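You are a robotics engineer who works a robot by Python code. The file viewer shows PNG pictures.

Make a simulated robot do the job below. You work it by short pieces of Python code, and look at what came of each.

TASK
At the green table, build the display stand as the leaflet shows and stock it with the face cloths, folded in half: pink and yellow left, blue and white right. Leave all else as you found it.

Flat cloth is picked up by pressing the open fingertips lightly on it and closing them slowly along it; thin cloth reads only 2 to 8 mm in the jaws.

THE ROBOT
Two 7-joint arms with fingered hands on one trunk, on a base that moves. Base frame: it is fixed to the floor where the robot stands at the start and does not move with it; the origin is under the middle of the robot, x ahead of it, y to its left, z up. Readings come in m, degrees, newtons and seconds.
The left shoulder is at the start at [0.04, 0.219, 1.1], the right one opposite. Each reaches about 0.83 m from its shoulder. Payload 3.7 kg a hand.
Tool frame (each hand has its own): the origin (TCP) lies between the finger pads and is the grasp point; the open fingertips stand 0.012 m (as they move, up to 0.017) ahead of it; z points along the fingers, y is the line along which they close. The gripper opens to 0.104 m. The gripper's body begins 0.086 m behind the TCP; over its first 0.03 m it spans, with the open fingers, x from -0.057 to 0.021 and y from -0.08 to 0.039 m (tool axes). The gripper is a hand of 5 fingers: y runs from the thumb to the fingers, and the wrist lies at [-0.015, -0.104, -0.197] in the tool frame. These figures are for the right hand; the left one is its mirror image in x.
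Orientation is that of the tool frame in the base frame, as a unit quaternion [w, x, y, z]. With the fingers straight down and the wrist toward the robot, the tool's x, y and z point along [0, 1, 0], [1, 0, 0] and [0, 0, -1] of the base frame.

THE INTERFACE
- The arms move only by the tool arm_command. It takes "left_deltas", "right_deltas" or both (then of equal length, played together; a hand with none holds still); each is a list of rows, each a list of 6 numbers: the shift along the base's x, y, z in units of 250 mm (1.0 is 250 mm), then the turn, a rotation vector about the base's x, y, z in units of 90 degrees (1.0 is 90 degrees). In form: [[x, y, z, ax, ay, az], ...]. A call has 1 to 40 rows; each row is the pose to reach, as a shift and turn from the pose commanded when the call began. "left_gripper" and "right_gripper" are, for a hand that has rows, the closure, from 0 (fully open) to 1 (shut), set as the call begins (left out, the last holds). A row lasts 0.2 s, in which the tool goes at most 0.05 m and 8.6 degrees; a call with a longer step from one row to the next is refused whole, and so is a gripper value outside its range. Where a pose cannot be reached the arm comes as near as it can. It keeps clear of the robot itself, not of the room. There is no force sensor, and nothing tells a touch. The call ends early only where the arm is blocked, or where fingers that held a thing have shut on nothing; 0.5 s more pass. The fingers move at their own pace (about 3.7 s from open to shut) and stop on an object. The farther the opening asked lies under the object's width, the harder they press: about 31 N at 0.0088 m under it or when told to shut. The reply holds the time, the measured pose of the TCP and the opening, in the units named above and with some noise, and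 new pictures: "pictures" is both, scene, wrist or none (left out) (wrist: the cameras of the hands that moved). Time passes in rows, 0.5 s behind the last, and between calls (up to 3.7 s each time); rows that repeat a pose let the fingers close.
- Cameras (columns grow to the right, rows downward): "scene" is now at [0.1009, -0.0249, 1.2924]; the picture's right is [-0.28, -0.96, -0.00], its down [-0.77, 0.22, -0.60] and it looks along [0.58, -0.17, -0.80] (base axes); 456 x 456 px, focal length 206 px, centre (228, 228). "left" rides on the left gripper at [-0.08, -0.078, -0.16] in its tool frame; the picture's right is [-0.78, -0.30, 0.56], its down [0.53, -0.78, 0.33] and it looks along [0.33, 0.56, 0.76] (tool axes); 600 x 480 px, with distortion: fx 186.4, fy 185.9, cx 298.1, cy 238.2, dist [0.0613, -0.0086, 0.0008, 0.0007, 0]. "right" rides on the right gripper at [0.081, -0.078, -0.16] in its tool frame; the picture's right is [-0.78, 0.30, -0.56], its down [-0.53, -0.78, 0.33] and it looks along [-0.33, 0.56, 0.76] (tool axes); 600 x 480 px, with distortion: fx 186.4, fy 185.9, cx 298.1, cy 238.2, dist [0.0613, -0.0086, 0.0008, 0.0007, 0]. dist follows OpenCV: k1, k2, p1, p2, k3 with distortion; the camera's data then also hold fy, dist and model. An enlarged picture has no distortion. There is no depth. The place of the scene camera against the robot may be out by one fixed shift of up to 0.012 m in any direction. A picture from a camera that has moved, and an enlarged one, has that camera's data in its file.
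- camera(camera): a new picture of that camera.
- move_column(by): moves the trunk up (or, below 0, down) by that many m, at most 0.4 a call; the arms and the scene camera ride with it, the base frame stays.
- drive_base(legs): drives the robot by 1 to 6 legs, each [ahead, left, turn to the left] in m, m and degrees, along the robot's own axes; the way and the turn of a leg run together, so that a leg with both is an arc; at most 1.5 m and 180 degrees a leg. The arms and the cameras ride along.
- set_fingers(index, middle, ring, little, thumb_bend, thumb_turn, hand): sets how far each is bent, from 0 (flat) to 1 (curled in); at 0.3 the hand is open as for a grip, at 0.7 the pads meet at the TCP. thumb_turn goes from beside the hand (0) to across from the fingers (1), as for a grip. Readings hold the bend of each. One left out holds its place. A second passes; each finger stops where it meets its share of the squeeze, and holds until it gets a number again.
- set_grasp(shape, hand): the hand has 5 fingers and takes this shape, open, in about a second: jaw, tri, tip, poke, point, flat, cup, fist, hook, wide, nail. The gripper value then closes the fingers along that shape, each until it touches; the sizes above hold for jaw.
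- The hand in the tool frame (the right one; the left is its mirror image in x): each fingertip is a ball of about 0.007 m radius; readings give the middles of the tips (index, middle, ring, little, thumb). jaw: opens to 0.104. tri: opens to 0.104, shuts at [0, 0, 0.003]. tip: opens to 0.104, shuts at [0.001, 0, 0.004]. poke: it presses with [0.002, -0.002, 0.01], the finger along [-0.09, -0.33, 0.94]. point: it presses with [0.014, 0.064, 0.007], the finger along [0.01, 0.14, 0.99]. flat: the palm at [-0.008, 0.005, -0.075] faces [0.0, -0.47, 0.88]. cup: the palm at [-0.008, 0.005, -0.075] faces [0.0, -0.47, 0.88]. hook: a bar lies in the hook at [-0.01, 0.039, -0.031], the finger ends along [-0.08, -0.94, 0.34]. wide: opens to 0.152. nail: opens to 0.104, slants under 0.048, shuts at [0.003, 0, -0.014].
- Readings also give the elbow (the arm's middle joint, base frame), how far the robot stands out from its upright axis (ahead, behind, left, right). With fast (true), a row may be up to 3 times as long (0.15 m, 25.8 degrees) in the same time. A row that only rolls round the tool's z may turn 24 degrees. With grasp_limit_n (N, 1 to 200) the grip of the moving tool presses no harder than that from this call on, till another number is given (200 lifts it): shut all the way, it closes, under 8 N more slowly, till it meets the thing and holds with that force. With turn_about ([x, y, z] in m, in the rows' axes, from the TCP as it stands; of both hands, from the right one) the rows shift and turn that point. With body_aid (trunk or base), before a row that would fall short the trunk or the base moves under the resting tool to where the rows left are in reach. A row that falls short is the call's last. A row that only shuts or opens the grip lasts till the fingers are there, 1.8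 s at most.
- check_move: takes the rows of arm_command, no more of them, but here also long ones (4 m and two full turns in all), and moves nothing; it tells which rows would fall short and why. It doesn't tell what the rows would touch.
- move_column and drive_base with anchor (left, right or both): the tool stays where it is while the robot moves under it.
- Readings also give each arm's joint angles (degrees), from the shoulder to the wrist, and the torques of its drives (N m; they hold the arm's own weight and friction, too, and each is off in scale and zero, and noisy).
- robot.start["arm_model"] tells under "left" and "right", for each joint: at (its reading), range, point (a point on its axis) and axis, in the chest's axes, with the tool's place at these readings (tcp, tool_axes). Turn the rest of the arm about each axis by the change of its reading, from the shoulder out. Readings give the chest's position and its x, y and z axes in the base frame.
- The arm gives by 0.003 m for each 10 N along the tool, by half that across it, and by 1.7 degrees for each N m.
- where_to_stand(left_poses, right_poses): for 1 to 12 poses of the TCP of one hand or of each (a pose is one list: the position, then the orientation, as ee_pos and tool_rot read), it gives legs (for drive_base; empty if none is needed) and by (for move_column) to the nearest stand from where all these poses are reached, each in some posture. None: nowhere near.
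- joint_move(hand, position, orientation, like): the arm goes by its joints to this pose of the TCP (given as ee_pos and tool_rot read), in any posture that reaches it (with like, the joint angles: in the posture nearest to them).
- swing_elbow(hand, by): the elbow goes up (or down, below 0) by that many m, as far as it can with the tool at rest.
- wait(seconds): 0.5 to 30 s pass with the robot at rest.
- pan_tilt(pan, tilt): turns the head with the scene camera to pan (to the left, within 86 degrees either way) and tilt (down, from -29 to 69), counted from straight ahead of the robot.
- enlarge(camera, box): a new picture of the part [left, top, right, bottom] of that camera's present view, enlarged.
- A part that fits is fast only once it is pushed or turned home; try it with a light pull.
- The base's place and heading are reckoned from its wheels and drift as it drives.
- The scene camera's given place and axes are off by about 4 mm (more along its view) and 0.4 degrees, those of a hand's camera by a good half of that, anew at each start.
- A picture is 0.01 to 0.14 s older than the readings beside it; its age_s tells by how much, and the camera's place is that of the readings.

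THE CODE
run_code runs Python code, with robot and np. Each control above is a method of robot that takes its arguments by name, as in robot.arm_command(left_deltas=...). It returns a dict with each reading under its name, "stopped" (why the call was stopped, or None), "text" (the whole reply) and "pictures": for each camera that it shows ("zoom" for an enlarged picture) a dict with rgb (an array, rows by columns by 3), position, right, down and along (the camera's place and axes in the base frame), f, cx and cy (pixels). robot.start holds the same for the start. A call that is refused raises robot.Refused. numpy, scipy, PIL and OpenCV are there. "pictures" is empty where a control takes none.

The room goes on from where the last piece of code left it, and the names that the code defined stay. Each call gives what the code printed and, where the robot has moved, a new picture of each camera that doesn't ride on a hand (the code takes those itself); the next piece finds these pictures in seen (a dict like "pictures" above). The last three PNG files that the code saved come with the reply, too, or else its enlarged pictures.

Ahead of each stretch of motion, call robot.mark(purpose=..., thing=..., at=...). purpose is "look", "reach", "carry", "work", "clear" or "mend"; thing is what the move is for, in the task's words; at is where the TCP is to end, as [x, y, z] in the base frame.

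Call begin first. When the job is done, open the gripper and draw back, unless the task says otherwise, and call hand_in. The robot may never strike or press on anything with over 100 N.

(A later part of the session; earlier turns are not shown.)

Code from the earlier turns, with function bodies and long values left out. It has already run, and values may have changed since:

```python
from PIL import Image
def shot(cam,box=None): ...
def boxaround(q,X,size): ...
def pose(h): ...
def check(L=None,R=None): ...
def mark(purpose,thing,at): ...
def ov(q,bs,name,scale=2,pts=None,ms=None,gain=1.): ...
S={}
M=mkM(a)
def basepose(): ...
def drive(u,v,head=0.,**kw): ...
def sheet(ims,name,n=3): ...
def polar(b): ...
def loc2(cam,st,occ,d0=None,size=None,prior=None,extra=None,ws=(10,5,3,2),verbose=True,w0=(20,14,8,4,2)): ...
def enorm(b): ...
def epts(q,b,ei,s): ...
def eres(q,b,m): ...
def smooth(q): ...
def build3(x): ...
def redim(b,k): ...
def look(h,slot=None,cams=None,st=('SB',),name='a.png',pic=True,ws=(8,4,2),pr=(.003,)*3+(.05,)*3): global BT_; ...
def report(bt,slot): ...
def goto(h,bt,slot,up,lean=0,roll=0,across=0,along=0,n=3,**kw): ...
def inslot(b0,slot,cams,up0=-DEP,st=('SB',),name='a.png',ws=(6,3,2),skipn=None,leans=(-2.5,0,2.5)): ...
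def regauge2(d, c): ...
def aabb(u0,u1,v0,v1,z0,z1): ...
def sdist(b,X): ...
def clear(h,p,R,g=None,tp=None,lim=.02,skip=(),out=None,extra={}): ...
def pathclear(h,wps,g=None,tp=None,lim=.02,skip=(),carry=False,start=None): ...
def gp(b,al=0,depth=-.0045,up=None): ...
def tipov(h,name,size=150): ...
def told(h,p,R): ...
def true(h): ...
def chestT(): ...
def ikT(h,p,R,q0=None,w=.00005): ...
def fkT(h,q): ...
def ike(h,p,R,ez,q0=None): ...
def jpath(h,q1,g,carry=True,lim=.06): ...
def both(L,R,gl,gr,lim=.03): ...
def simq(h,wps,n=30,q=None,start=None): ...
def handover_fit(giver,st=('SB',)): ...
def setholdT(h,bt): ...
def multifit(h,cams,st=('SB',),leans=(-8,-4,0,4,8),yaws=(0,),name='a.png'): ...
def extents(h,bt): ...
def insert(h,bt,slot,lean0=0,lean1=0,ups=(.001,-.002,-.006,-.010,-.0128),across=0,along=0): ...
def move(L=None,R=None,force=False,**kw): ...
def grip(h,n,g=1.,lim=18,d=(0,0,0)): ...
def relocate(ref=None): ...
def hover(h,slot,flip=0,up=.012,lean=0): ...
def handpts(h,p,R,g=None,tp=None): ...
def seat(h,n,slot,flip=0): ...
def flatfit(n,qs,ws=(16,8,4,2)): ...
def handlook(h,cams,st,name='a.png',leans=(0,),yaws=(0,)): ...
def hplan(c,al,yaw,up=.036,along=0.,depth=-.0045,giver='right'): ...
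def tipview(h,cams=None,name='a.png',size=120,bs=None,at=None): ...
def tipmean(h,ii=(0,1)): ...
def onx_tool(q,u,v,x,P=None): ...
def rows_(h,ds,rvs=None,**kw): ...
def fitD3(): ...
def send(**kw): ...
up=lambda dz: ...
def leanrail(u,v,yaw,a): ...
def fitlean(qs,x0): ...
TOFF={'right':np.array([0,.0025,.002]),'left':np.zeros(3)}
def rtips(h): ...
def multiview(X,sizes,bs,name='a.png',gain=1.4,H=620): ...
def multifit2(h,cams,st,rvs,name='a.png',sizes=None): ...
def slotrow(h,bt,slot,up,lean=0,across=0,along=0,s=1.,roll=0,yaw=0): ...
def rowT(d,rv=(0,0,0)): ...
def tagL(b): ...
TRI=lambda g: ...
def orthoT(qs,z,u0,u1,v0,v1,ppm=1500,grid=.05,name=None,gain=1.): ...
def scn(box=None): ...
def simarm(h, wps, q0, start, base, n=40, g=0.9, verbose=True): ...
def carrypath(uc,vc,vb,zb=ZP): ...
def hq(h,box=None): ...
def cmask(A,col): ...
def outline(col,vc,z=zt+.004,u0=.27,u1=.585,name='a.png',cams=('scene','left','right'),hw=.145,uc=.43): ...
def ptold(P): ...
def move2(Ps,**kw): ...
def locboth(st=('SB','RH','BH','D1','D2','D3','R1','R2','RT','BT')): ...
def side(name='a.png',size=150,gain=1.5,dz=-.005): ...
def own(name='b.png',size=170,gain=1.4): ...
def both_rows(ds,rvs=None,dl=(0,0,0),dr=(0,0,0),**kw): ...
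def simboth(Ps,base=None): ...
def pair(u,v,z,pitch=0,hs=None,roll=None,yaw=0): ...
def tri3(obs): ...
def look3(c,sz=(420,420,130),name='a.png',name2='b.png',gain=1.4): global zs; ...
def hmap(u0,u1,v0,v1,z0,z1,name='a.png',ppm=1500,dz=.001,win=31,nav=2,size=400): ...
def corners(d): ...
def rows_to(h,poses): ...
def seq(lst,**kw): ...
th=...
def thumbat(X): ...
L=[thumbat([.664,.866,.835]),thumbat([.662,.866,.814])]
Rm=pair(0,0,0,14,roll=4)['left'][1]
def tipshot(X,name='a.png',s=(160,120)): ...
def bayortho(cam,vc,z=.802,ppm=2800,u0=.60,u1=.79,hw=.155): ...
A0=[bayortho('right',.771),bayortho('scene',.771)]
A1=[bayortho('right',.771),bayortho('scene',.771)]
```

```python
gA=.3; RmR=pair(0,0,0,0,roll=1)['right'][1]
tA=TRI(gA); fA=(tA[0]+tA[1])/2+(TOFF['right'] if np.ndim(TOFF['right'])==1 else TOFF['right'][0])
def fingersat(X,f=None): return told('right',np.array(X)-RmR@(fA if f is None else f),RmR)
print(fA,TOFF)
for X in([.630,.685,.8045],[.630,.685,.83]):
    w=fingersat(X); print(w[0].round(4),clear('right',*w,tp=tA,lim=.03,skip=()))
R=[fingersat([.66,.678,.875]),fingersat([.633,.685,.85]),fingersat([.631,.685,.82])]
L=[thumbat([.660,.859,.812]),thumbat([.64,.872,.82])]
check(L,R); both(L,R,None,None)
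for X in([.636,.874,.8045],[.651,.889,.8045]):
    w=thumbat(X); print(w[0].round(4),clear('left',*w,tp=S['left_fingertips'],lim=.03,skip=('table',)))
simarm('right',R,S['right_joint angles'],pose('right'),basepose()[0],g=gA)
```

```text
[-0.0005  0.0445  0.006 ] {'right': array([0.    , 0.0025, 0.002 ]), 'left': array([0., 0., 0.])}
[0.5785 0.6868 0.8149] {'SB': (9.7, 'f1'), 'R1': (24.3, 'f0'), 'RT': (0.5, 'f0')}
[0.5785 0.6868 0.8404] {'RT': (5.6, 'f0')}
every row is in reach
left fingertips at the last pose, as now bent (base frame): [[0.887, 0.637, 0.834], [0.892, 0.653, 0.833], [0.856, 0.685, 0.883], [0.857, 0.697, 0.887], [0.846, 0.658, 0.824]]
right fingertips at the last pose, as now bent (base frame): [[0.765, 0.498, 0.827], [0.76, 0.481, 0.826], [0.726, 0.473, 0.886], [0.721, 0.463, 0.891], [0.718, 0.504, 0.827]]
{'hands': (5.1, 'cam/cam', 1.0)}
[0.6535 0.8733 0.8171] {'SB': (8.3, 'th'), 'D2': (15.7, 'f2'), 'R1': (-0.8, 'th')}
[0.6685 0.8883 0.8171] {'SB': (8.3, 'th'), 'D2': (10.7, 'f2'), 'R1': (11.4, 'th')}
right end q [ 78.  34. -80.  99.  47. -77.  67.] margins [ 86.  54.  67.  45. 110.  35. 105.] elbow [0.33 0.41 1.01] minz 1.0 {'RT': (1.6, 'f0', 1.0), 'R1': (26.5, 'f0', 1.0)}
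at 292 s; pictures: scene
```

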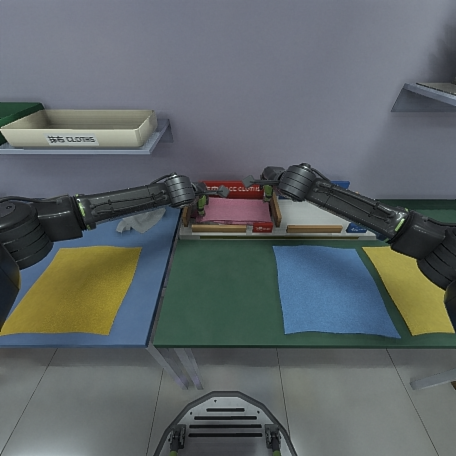

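```python
RmR=pair(0,0,0,0,roll=5)['right'][1]
mark('mend','pink face cloth',[.68,.862,.818])
rows_('left',[(-.002,-.003,0),(-.004,-.006,0),(-.006,-.009,0),(-.006,-.009,.003),(-.006,-.009,.009)],[(0,0,0)]*5)
Rm=pair(0,0,0,10,roll=6)['left'][1]; th=np.array(S['left_fingertips'])[4]
R=[fingersat([.668,.672,.872]),fingersat([.637,.683,.85]),fingersat([.633,.685,.822])]
L=[thumbat([.655,.866,.823]),thumbat([.643,.874,.818])]
both(L,R,None,None)
A1=[bayortho('right',.771),bayortho('scene',.771)]
sheet(A1,'a.png',2)
```

```text
left T [0.6827 0.8585 0.8318] ypr [-0.56 13.86 -4.3 ] w 0.0328 q [85.9, 24.0, -95.4, 79.9, 40.1, -55.6, 75.1] elbow [0.36 1.12 1.04]
{'hands': (16.6, 'cam/cam', 0.0)}
at 294 s; pictures: scene, a.png
```

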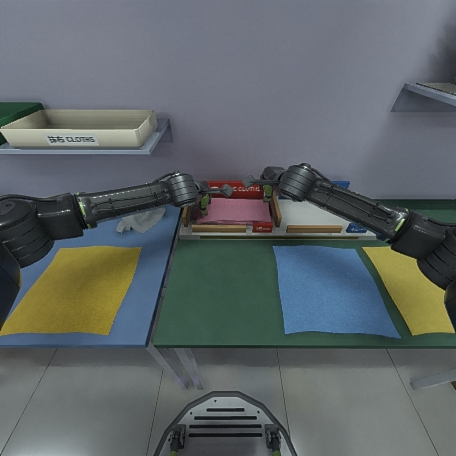

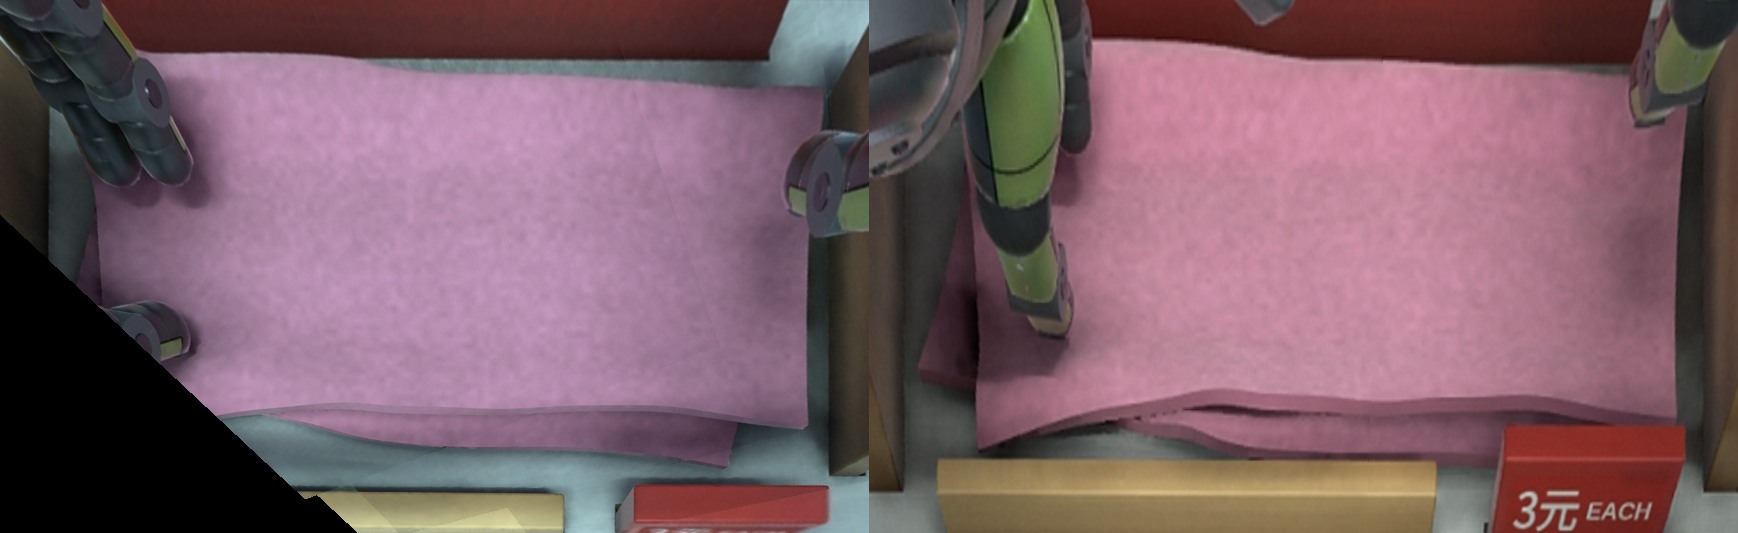

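```python
L=[thumbat([.652,.868,.823]),thumbat([.641,.877,.816])]
R=[fingersat([.672,.672,.875]),fingersat([.638,.683,.858]),fingersat([.632,.686,.822])]
mark('mend','pink face cloth',[.586,.686,.828])
move(L=L,R=R,gr=gA,step=.012,astep=3)
locboth(('SB','RH','BH','D2','D3','R1','R2','RT'))
for h in('left','right'): print(h,rtips(h)[[0,1,4]].round(4).tolist())
def tips2(name='a.png',XL=None,XR=None,s=(170,190)):
    XL=rtips('left')[4] if XL is None else XL; XR=rtips('right')[:2].mean(0) if XR is None else XR; ims=[]
    for cam,X,z_ in(('left',XL,s[0]),('right',XR,s[1])):
        q=shot(cam); ims.append(ov(hq(cam,boxaround(q,[X],z_)),[],None,1.5,gain=1.6))
    sheet(ims,name,2)
tips2()
sheet([bayortho('left',.771,z=.799),bayortho('right',.771,z=.799)],'b.png',2)
```

```text
left T [0.6592 0.8769 0.8272] ypr [-0.32 10.4  -6.05] w 0.0323 q [86.1, 28.9, -95.5, 85.5, 43.6, -56.0, 74.9] elbow [0.34 1.15 1.04]
right T [0.5807 0.6872 0.8324] ypr [-0.82  0.4   5.55] w 0.0736 q [77.0, 35.2, -79.0, 99.5, 48.1, -74.3, 68.4] elbow [0.32 0.4  1.01]
edge fit: n 2766 median px 0.57 inl 0.71
left true-told mm [ 4.4  1.3 -4.5] deg [0.06 0.22 0.47] sig [0.02 0.03 0.04]
edge fit: n 1679 median px 0.39 inl 0.83
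right true-told mm [ 6.1 -1.  -3.4] deg [-0.56  0.07  0.72] sig [0.03 0.06 0.07]
left [[0.6872, 0.8694, 0.8234], [0.6867, 0.8861, 0.8231], [0.6406, 0.8778, 0.8153]]
right [[0.6337, 0.6943, 0.824], [0.6327, 0.6763, 0.822], [0.5454, 0.6867, 0.8233]]
at 297 s; pictures: scene, a.png, b.png
```

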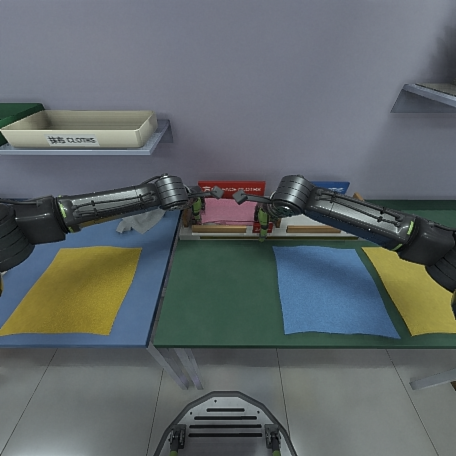

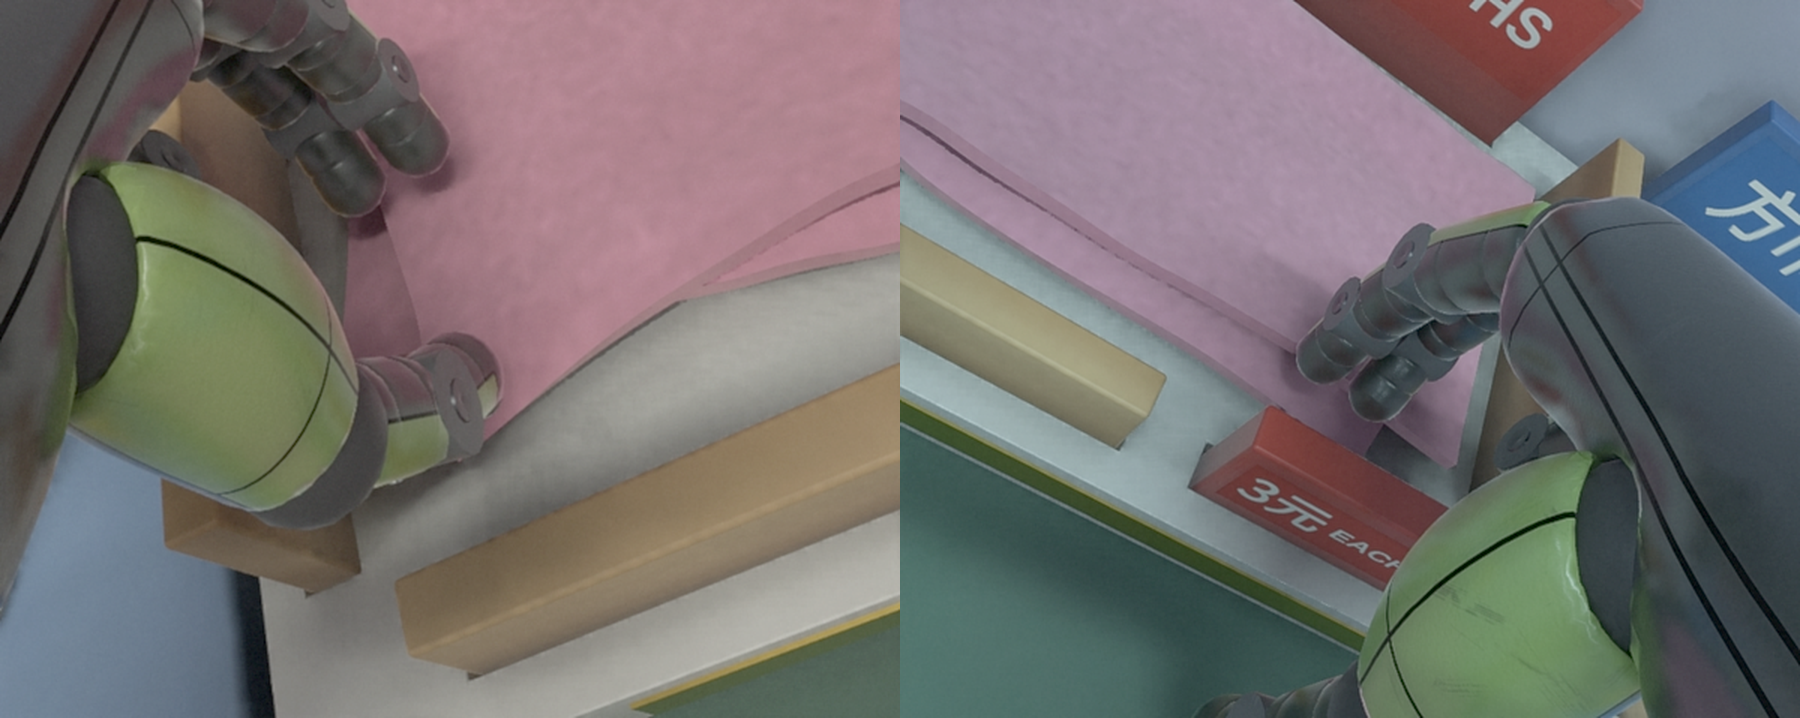

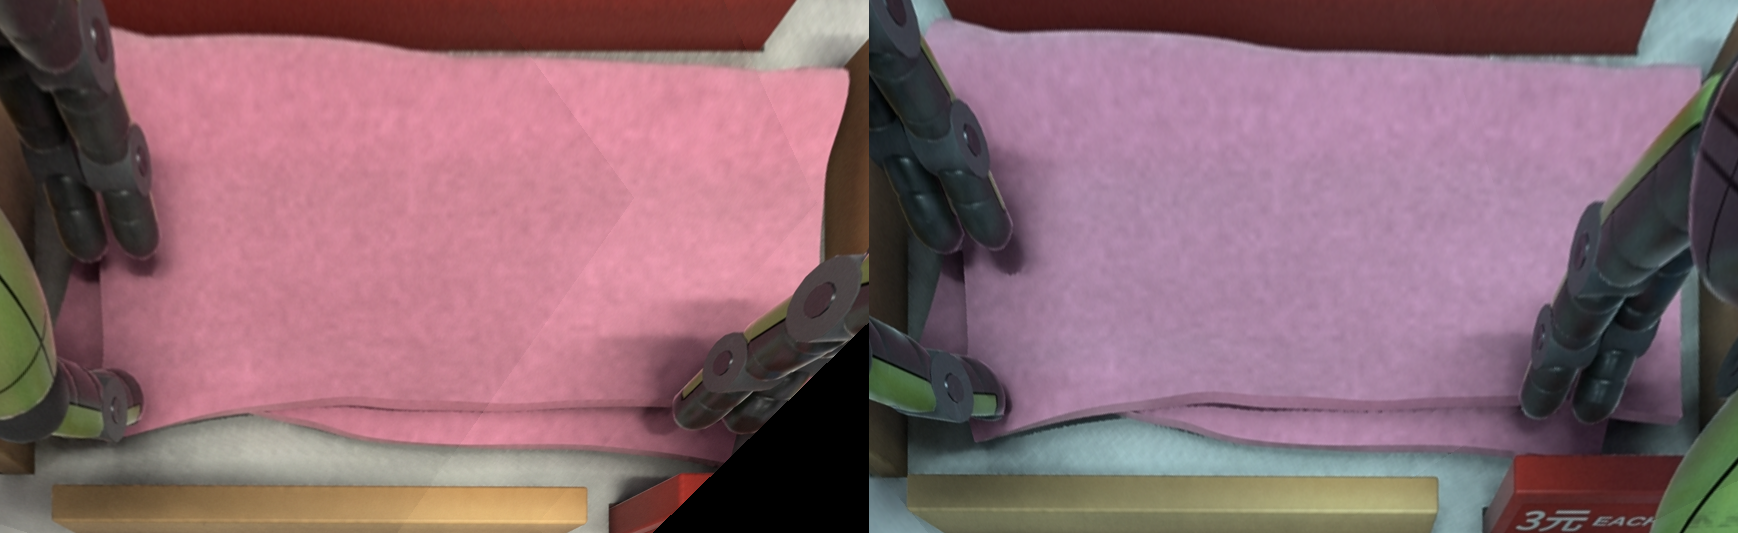

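```python
Rm=pair(0,0,0,12,roll=6)['left'][1]; th=np.array(S['left_fingertips'])[4]
fA=(np.array(S['right_fingertips'])[:2]+TOFF['right']).mean(0); RmR=pair(0,0,0,0,roll=3)['right'][1]
L=[thumbat([.639,.880,.811]),thumbat([.639,.880,.8052])]
R=[fingersat([.6305,.686,.812]),fingersat([.6305,.686,.8050])]
move(L=L,R=R,step=.005,astep=2,nmin=5)
for h,w in(('left',L),('right',R)): print(h,'short',((pose(h)[0]-w[-1][0])*1e3).round(1),rtips(h)[[0,1,4]].round(4).tolist())
tips2()
side('b.png',130)
```

```text
left T [0.6567 0.8786 0.8192] ypr [-0.26 12.19 -5.97] w 0.0323 q [84.6, 29.7, -95.7, 87.0, 39.4, -55.5, 77.5] elbow [0.34 1.15 1.03]
right T [0.5777 0.6881 0.817 ] ypr [-0.88  0.25  3.81] w 0.0734 q [75.9, 34.3, -80.3, 99.2, 45.9, -74.7, 69.0] elbow [0.32 0.41 1.  ]
left short [-0.6 -0.5  1.4] [[0.6847, 0.8712, 0.8161], [0.6842, 0.8878, 0.8158], [0.6385, 0.88, 0.807]]
right short [-0.3  0.1  2.4] [[0.6308, 0.695, 0.8083], [0.6297, 0.677, 0.8068], [0.5424, 0.6875, 0.808]]
at 298 s; pictures: scene, a.png, b.png
```

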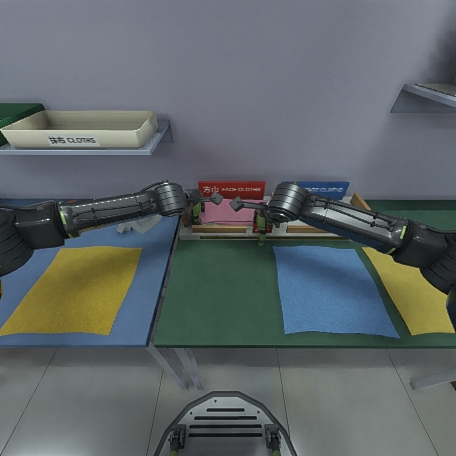

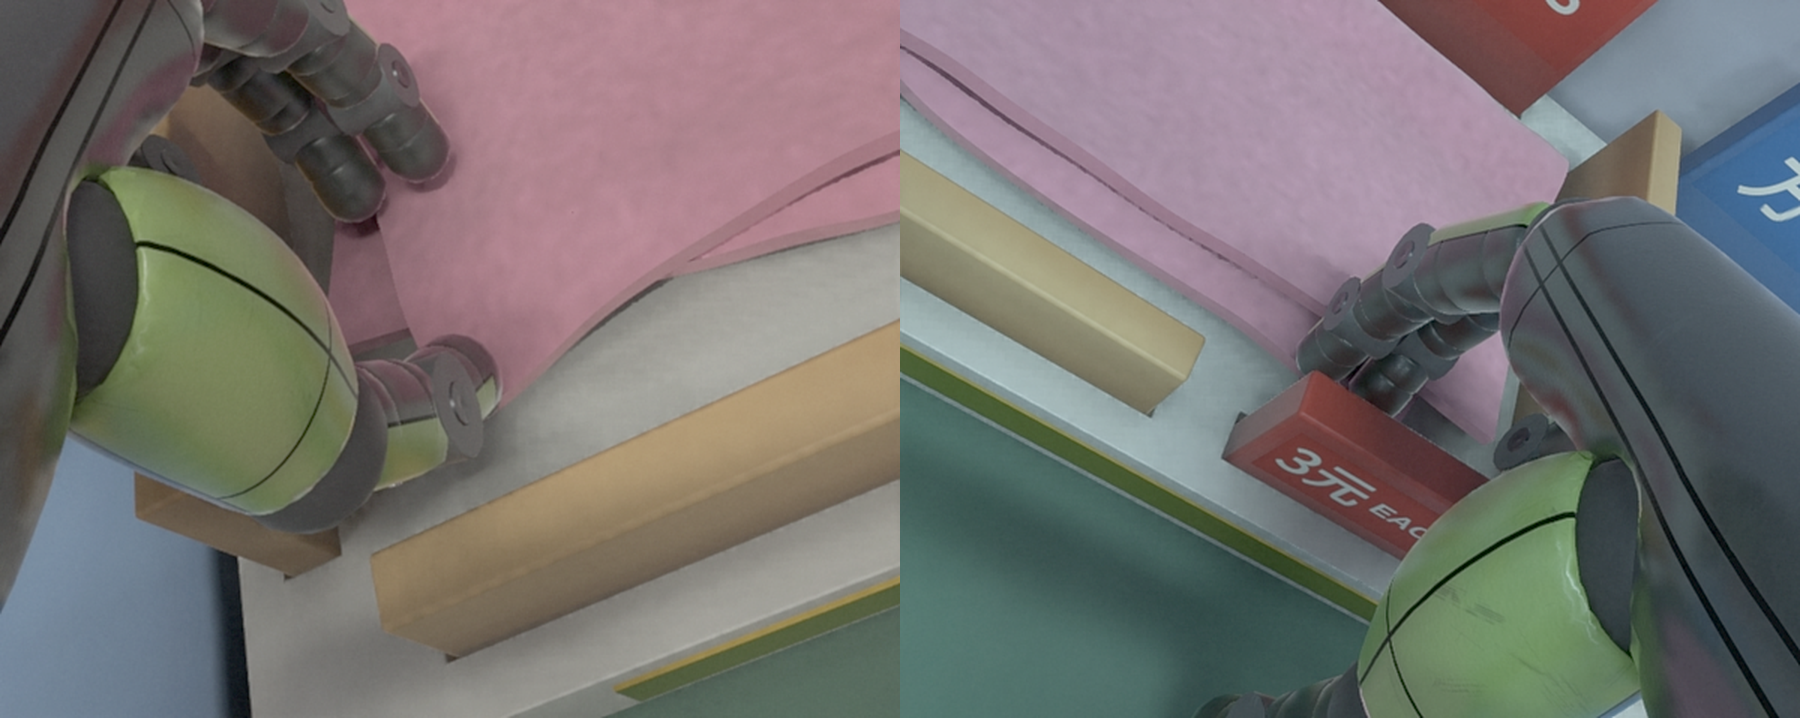

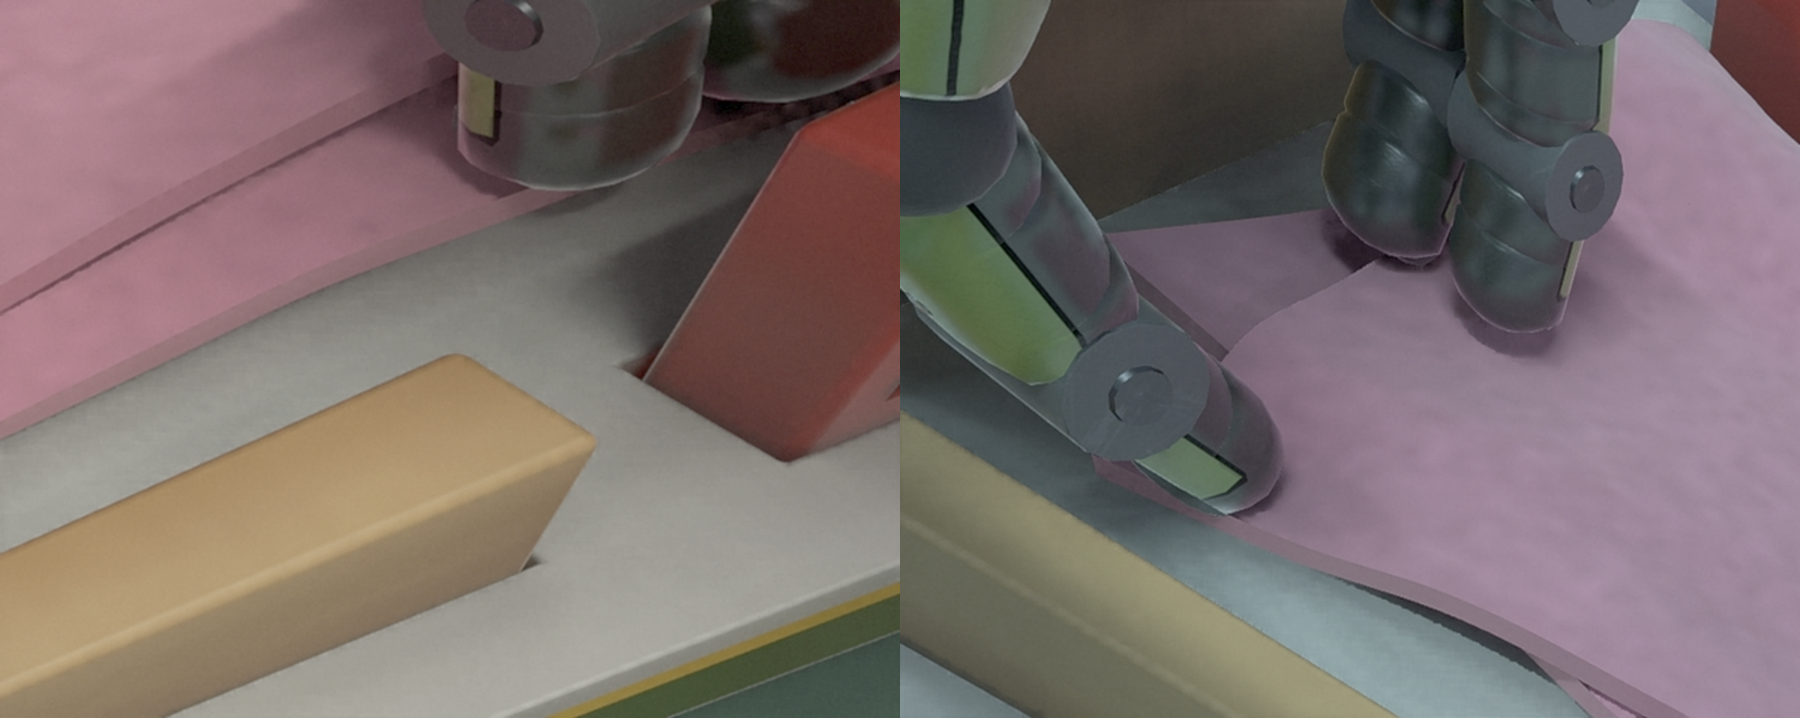

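```python
mark('mend','pink face cloth',[.669,.892,.815])
rows_('left',[(.0016*i,.0024*i,0) for i in range(1,6)],[(0,0,0)]*5)
print(rtips('left')[[0,1,4]].round(4).tolist())
side('a.png',170)
sheet([bayortho('left',.771,z=.799),bayortho('right',.771,z=.799)],'b.png',2)
```

```text
left T [0.6652 0.8904 0.8195] ypr [-0.25 12.13 -6.06] w 0.0309 q [84.5, 30.5, -95.5, 85.2, 40.7, -53.6, 75.2] elbow [0.34 1.15 1.03]
[[0.6933, 0.8829, 0.8164], [0.6928, 0.8996, 0.8161], [0.647, 0.8918, 0.8073]]
at 300 s; pictures: scene, a.png, b.png
```

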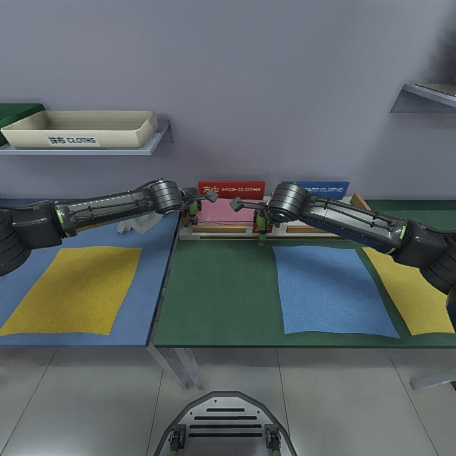

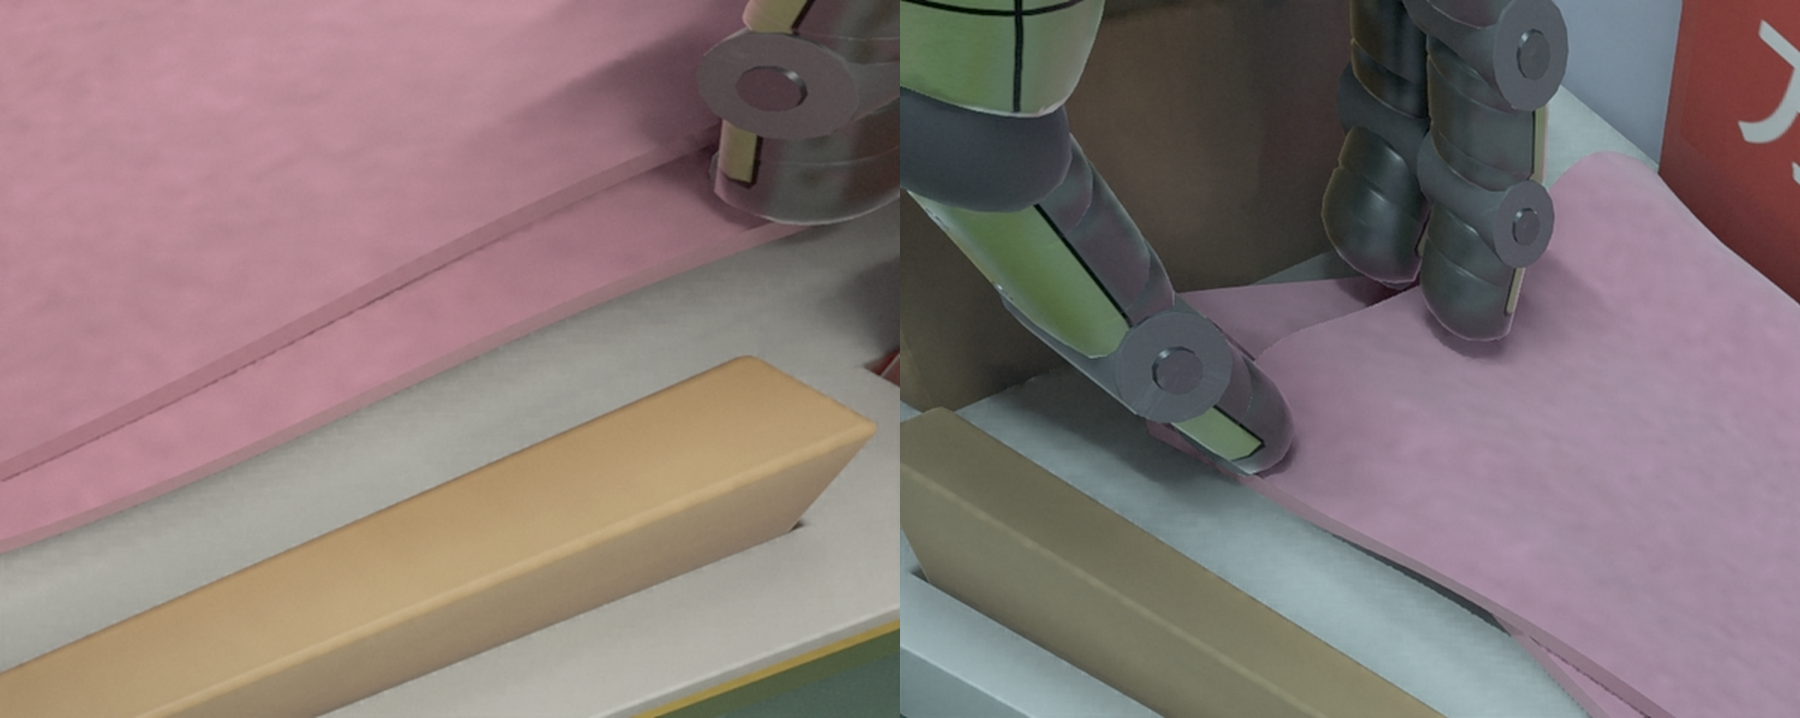

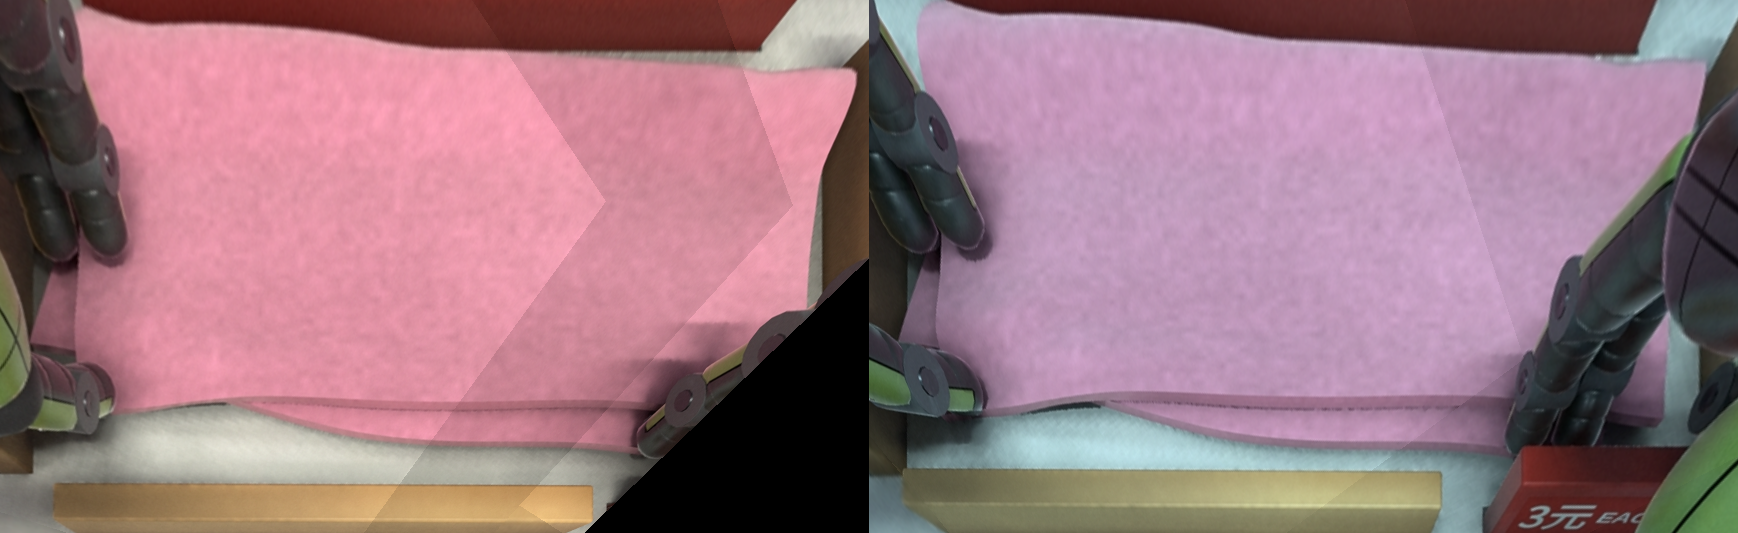

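```python
rows_('right',[(-.0002*i,-.002*i,0) for i in range(1,7)],[(0,0,0)]*6)
print(rtips('left')[[0,1,4]].round(4).tolist(),rtips('right')[[0,1,4]].round(4).tolist())
side('a.png',170)
sheet([bayortho('left',.771,z=.799),bayortho('right',.771,z=.799)],'b.png',2)
```

```text
right T [0.5774 0.6775 0.8169] ypr [-0.73  0.51  3.76] w 0.0738 q [75.6, 36.1, -80.0, 99.9, 46.1, -73.9, 68.0] elbow [0.32 0.4  1.  ]
[[0.6933, 0.8836, 0.8161], [0.6928, 0.9003, 0.8158], [0.647, 0.8925, 0.807]] [[0.6286, 0.6853, 0.8078], [0.6299, 0.6682, 0.8072], [0.5421, 0.6767, 0.8077]]
at 301 s; pictures: scene, a.png, b.png
```

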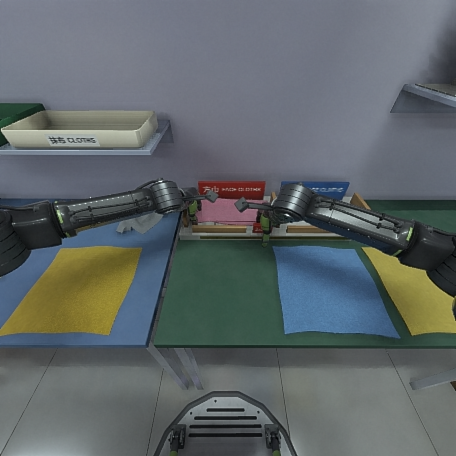

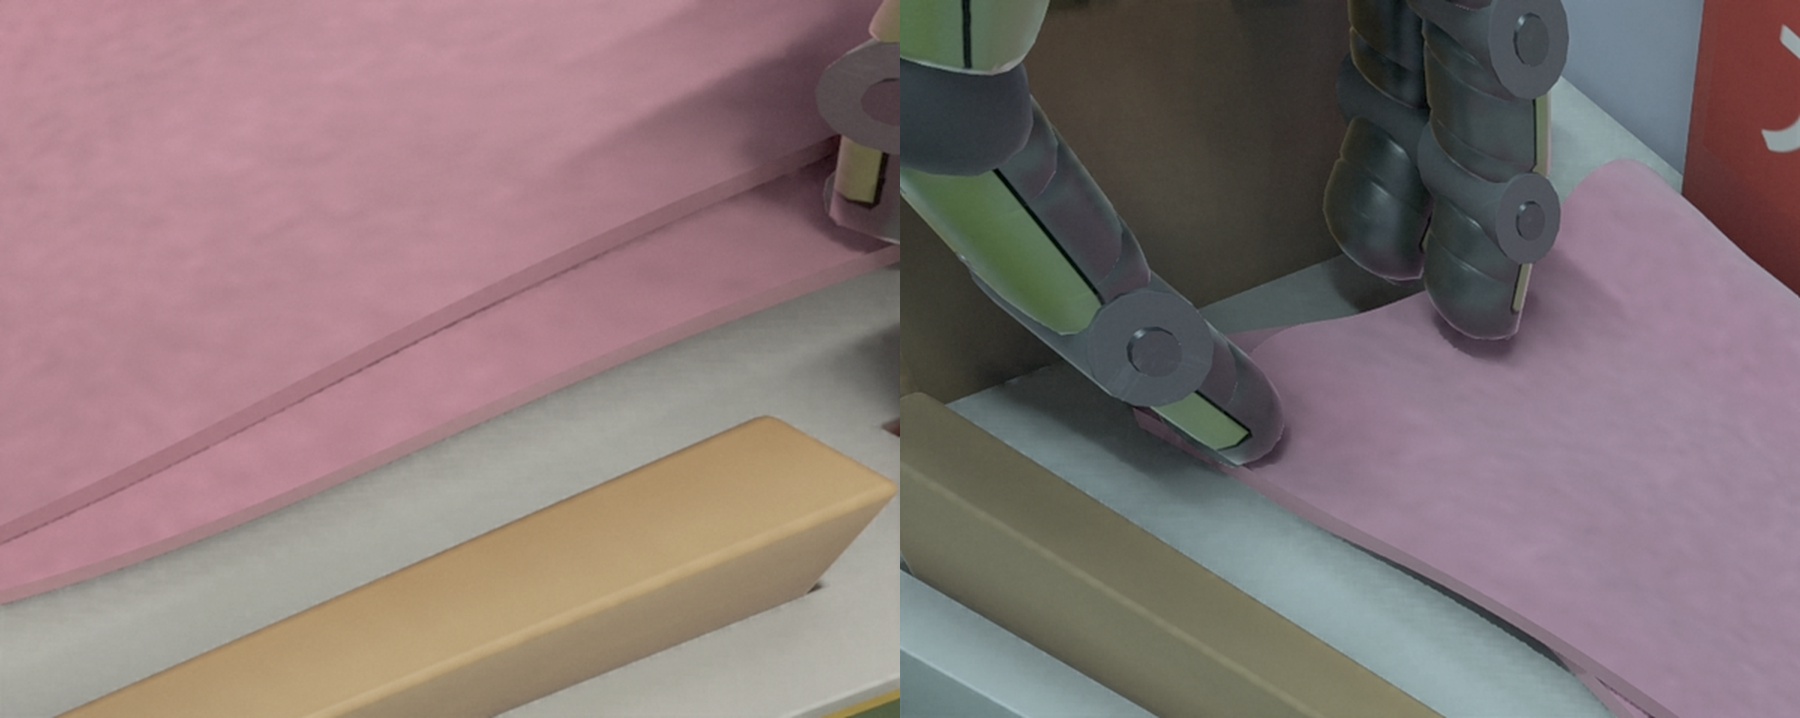

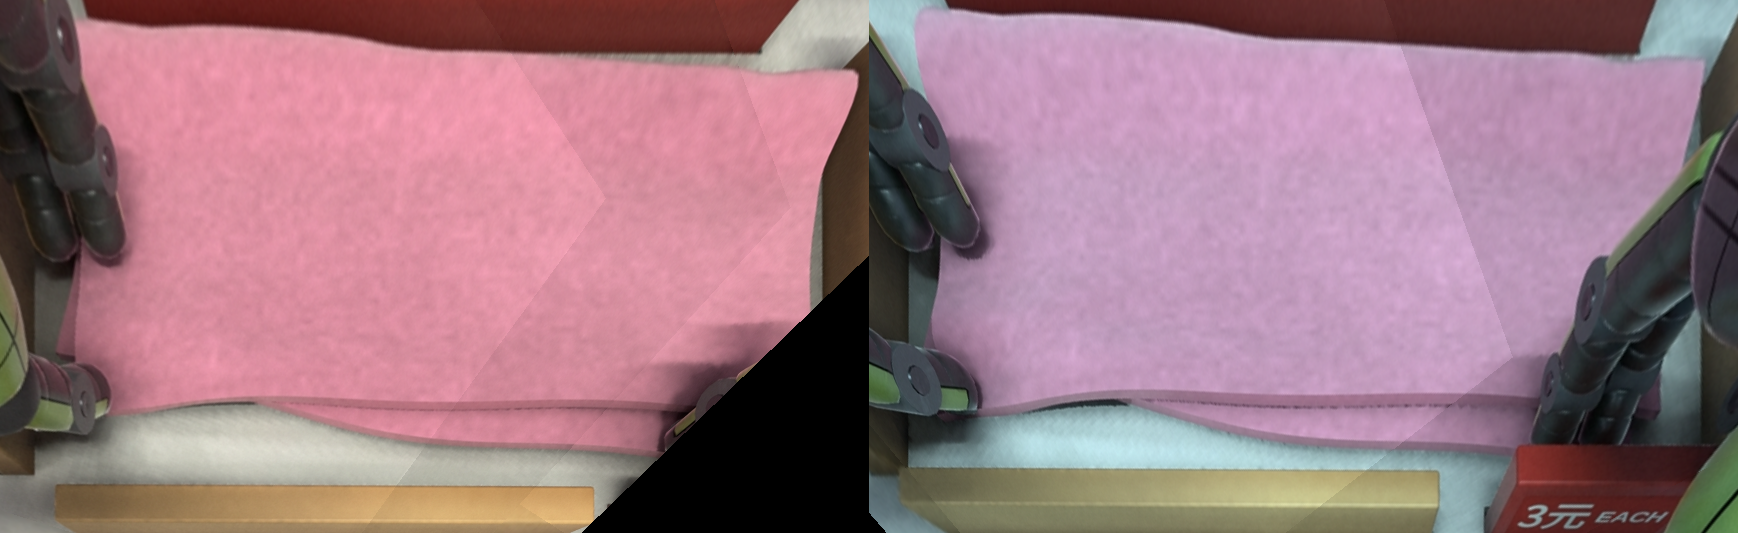

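```python
Rr=[(0,-.0023,0),(0,-.0046,0),(0,-.007,0),(0,-.007,.002),(0,-.007,.007),(0,-.007,.016),(.001,-.007,.03),(.002,-.007,.045),(.002,-.007,.055)]
Ll=[(.001,0,0),(.002,0,0),(.003,0,0),(.003,0,.002),(.003,-.001,.007),(.002,-.003,.016),(-.003,-.006,.03),(-.014,-.010,.044),(-.028,-.012,.054)]
mark('clear','pink face cloth',[.61,.77,.87])
send(left_deltas=[rowT(d) for d in Ll],right_deltas=[rowT(d) for d in Rr])
locboth(('SB','RH','BH','D2','D3','R1','R2','RT'))
look3([.69,.77,.81],(440,440,90))
sheet([bayortho('left',.771,z=.801),bayortho('right',.771,z=.801)],'c.png',2)
```

```text
left T [0.6374 0.8788 0.8728] ypr [-0.18 12.29 -6.05] w 0.0307 q [90.5, 32.5, -93.8, 94.2, 44.8, -61.7, 76.4] elbow [0.34 1.16 1.06]
right T [0.5787 0.6693 0.8695] ypr [-0.8   0.02  3.69] w 0.0734 q [81.9, 37.1, -77.7, 100.4, 53.3, -78.3, 65.1] elbow [0.32 0.4  1.03]
edge fit: n 2493 median px 0.6 inl 0.71
left true-told mm [ 3.8  1.1 -3.3] deg [0.09 0.17 0.47] sig [0.03 0.05 0.06]
edge fit: n 1959 median px 0.26 inl 0.81
right true-told mm [ 5.6 -1.4 -3.4] deg [-0.35 -0.03  0.76] sig [0.04 0.08 0.09]
at 304 s; pictures: scene, a.png, b.png, c.png
```

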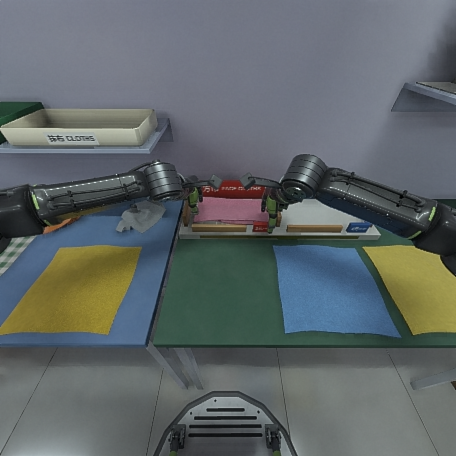

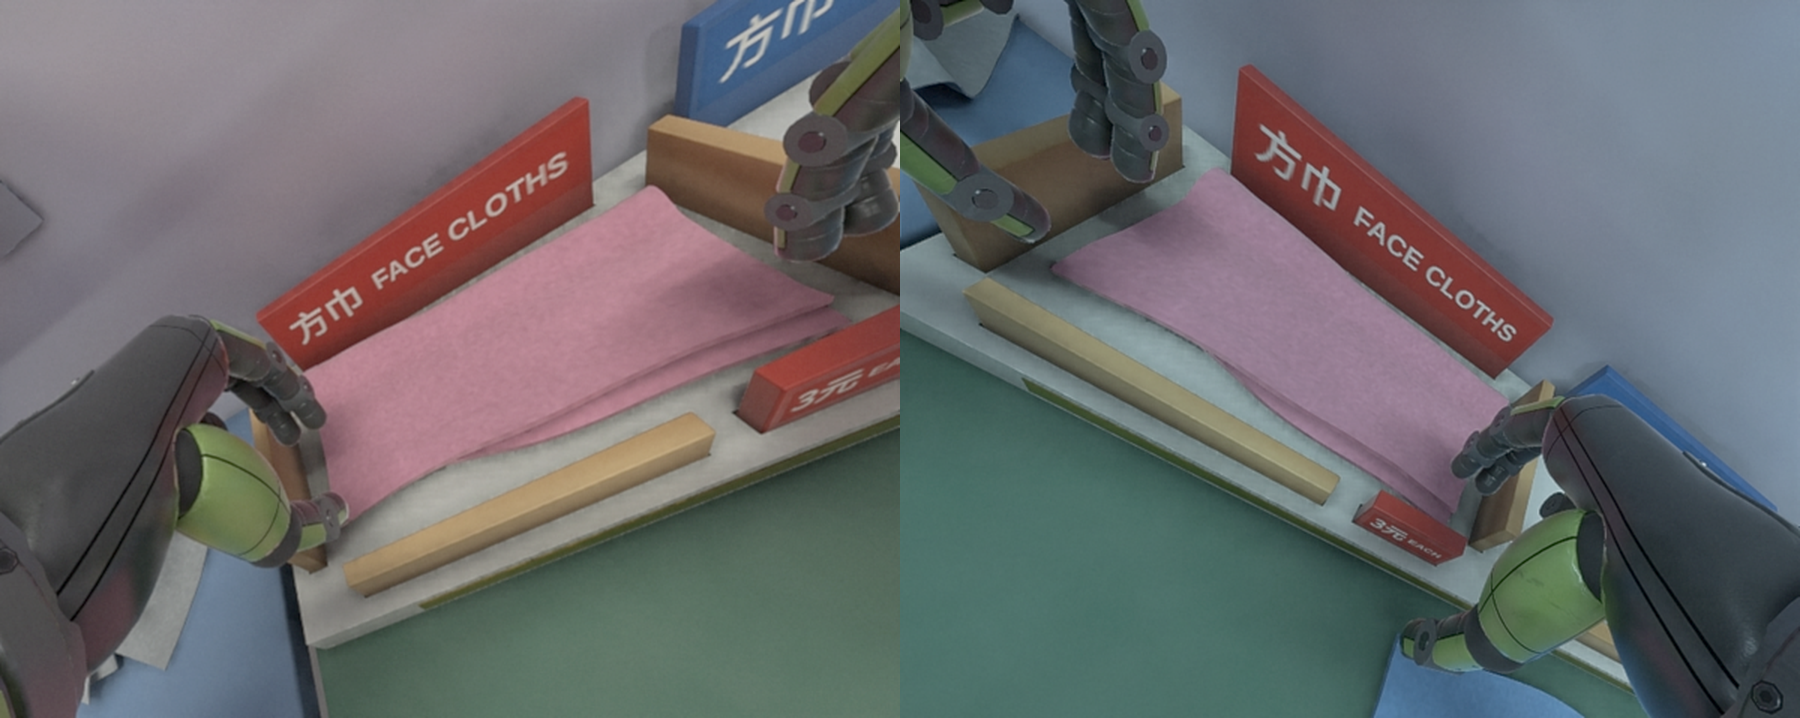

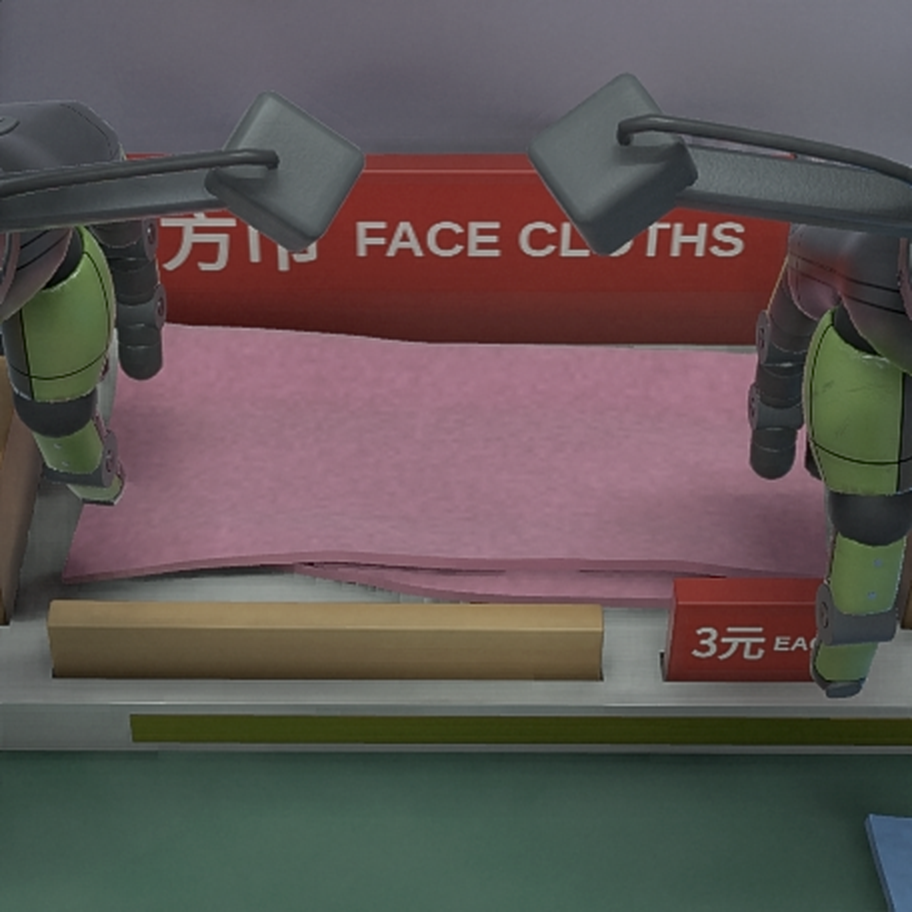

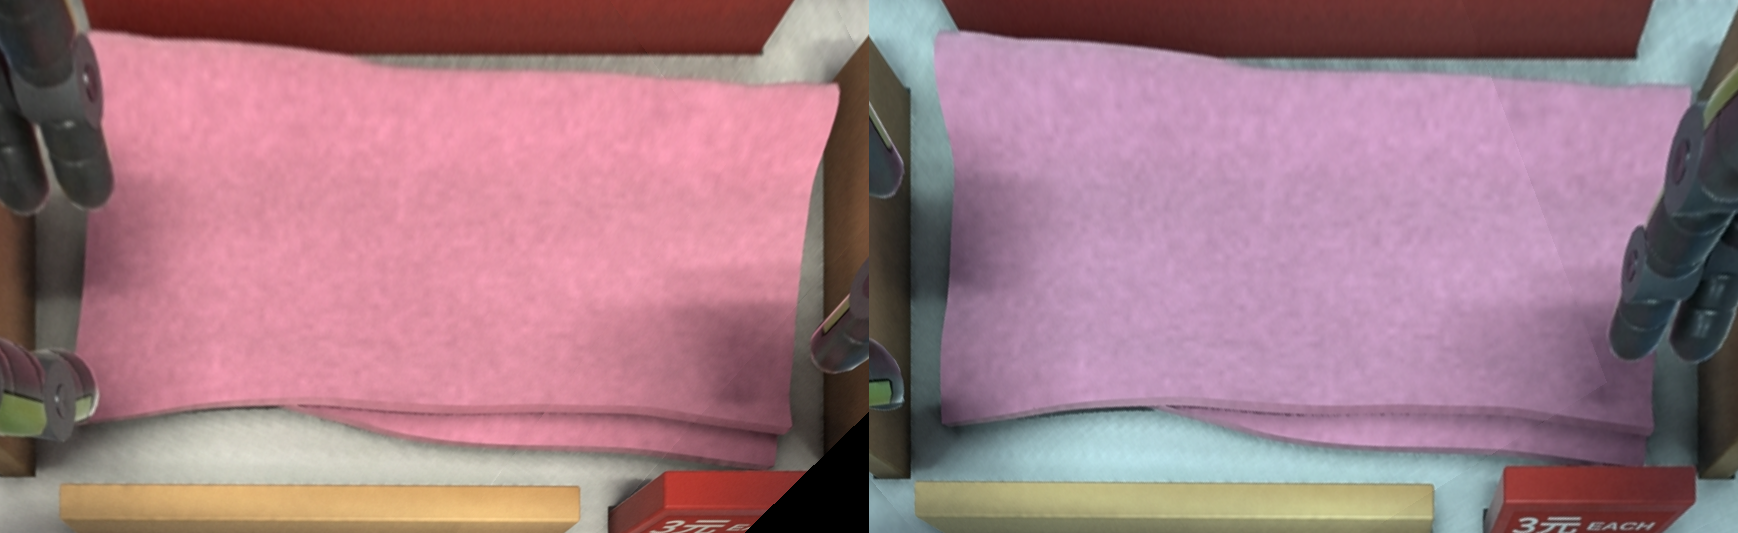

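```python
print(basepose())
for h in('left','right'):
    p,Rq=pose(h); print(h,[clear(h,p+[0,-d,0],Rq,tp=S[h+'_fingertips'],lim=.03,skip=()) for d in np.linspace(0,.29,8)])
```

```text
(array([0.0155, 0.7926]), np.float64(-0.08477678977640579))
left [{'shelf2': (28.6, 'wristbig')}, {}, {}, {}, {}, {}, {'D3': (22.0, 'th')}, {'D3': (30.0, 'th')}]
right [{}, {'D3': (20.8, 'f1')}, {'D3': (27.1, 'f0')}, {}, {}, {}, {}, {}]
at 304 s; pictures: none, as the robot has not moved
```

```python
mark('reach','blue face cloth',[.61,.485,.87])
drive(.017,.505); relocate()
locboth(('SB','RH','BH','D1','D3','R1','R2','RT','BT'))
outline('blue',.523,cams=('scene',))
ov(scn(),list(M.values()),'b.png',2)
```

```text
base (array([0.0152, 0.5054]), np.float64(0.015223210223595629))
edge fit: n 797 median px 0.16 inl 0.99
scene true-told mm [  4.1 -10.4  -0.6] deg [-0.14 -0.04  0.57] sig [0.4  1.72 0.72]
drift [ 2.8 -2.6  0.   0.   0.   3.5] base (array([0.018 , 0.5024]), np.float64(0.21818065340292847))
edge fit: n 2213 median px 0.33 inl 0.82
left true-told mm [ 3.7  0.8 -4.6] deg [ 0.05 -0.21  0.38] sig [0.03 0.06 0.07]
edge fit: n 1882 median px 0.4 inl 0.8
right true-told mm [ 6.5 -1.7 -4.8] deg [-0.57 -0.54  0.65] sig [0.05 0.09 0.1 ]
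scene u edges L..R [(0.3023, 0.5577), (0.3037, 0.5583), (0.3003, 0.561), (0.2997, 0.5557), (0.2923, 0.5483)] v edges [(0.3953, 0.652), (0.3887, 0.6493), (0.39, 0.644)]
at 306 s; pictures: scene, a.png, b.png
```

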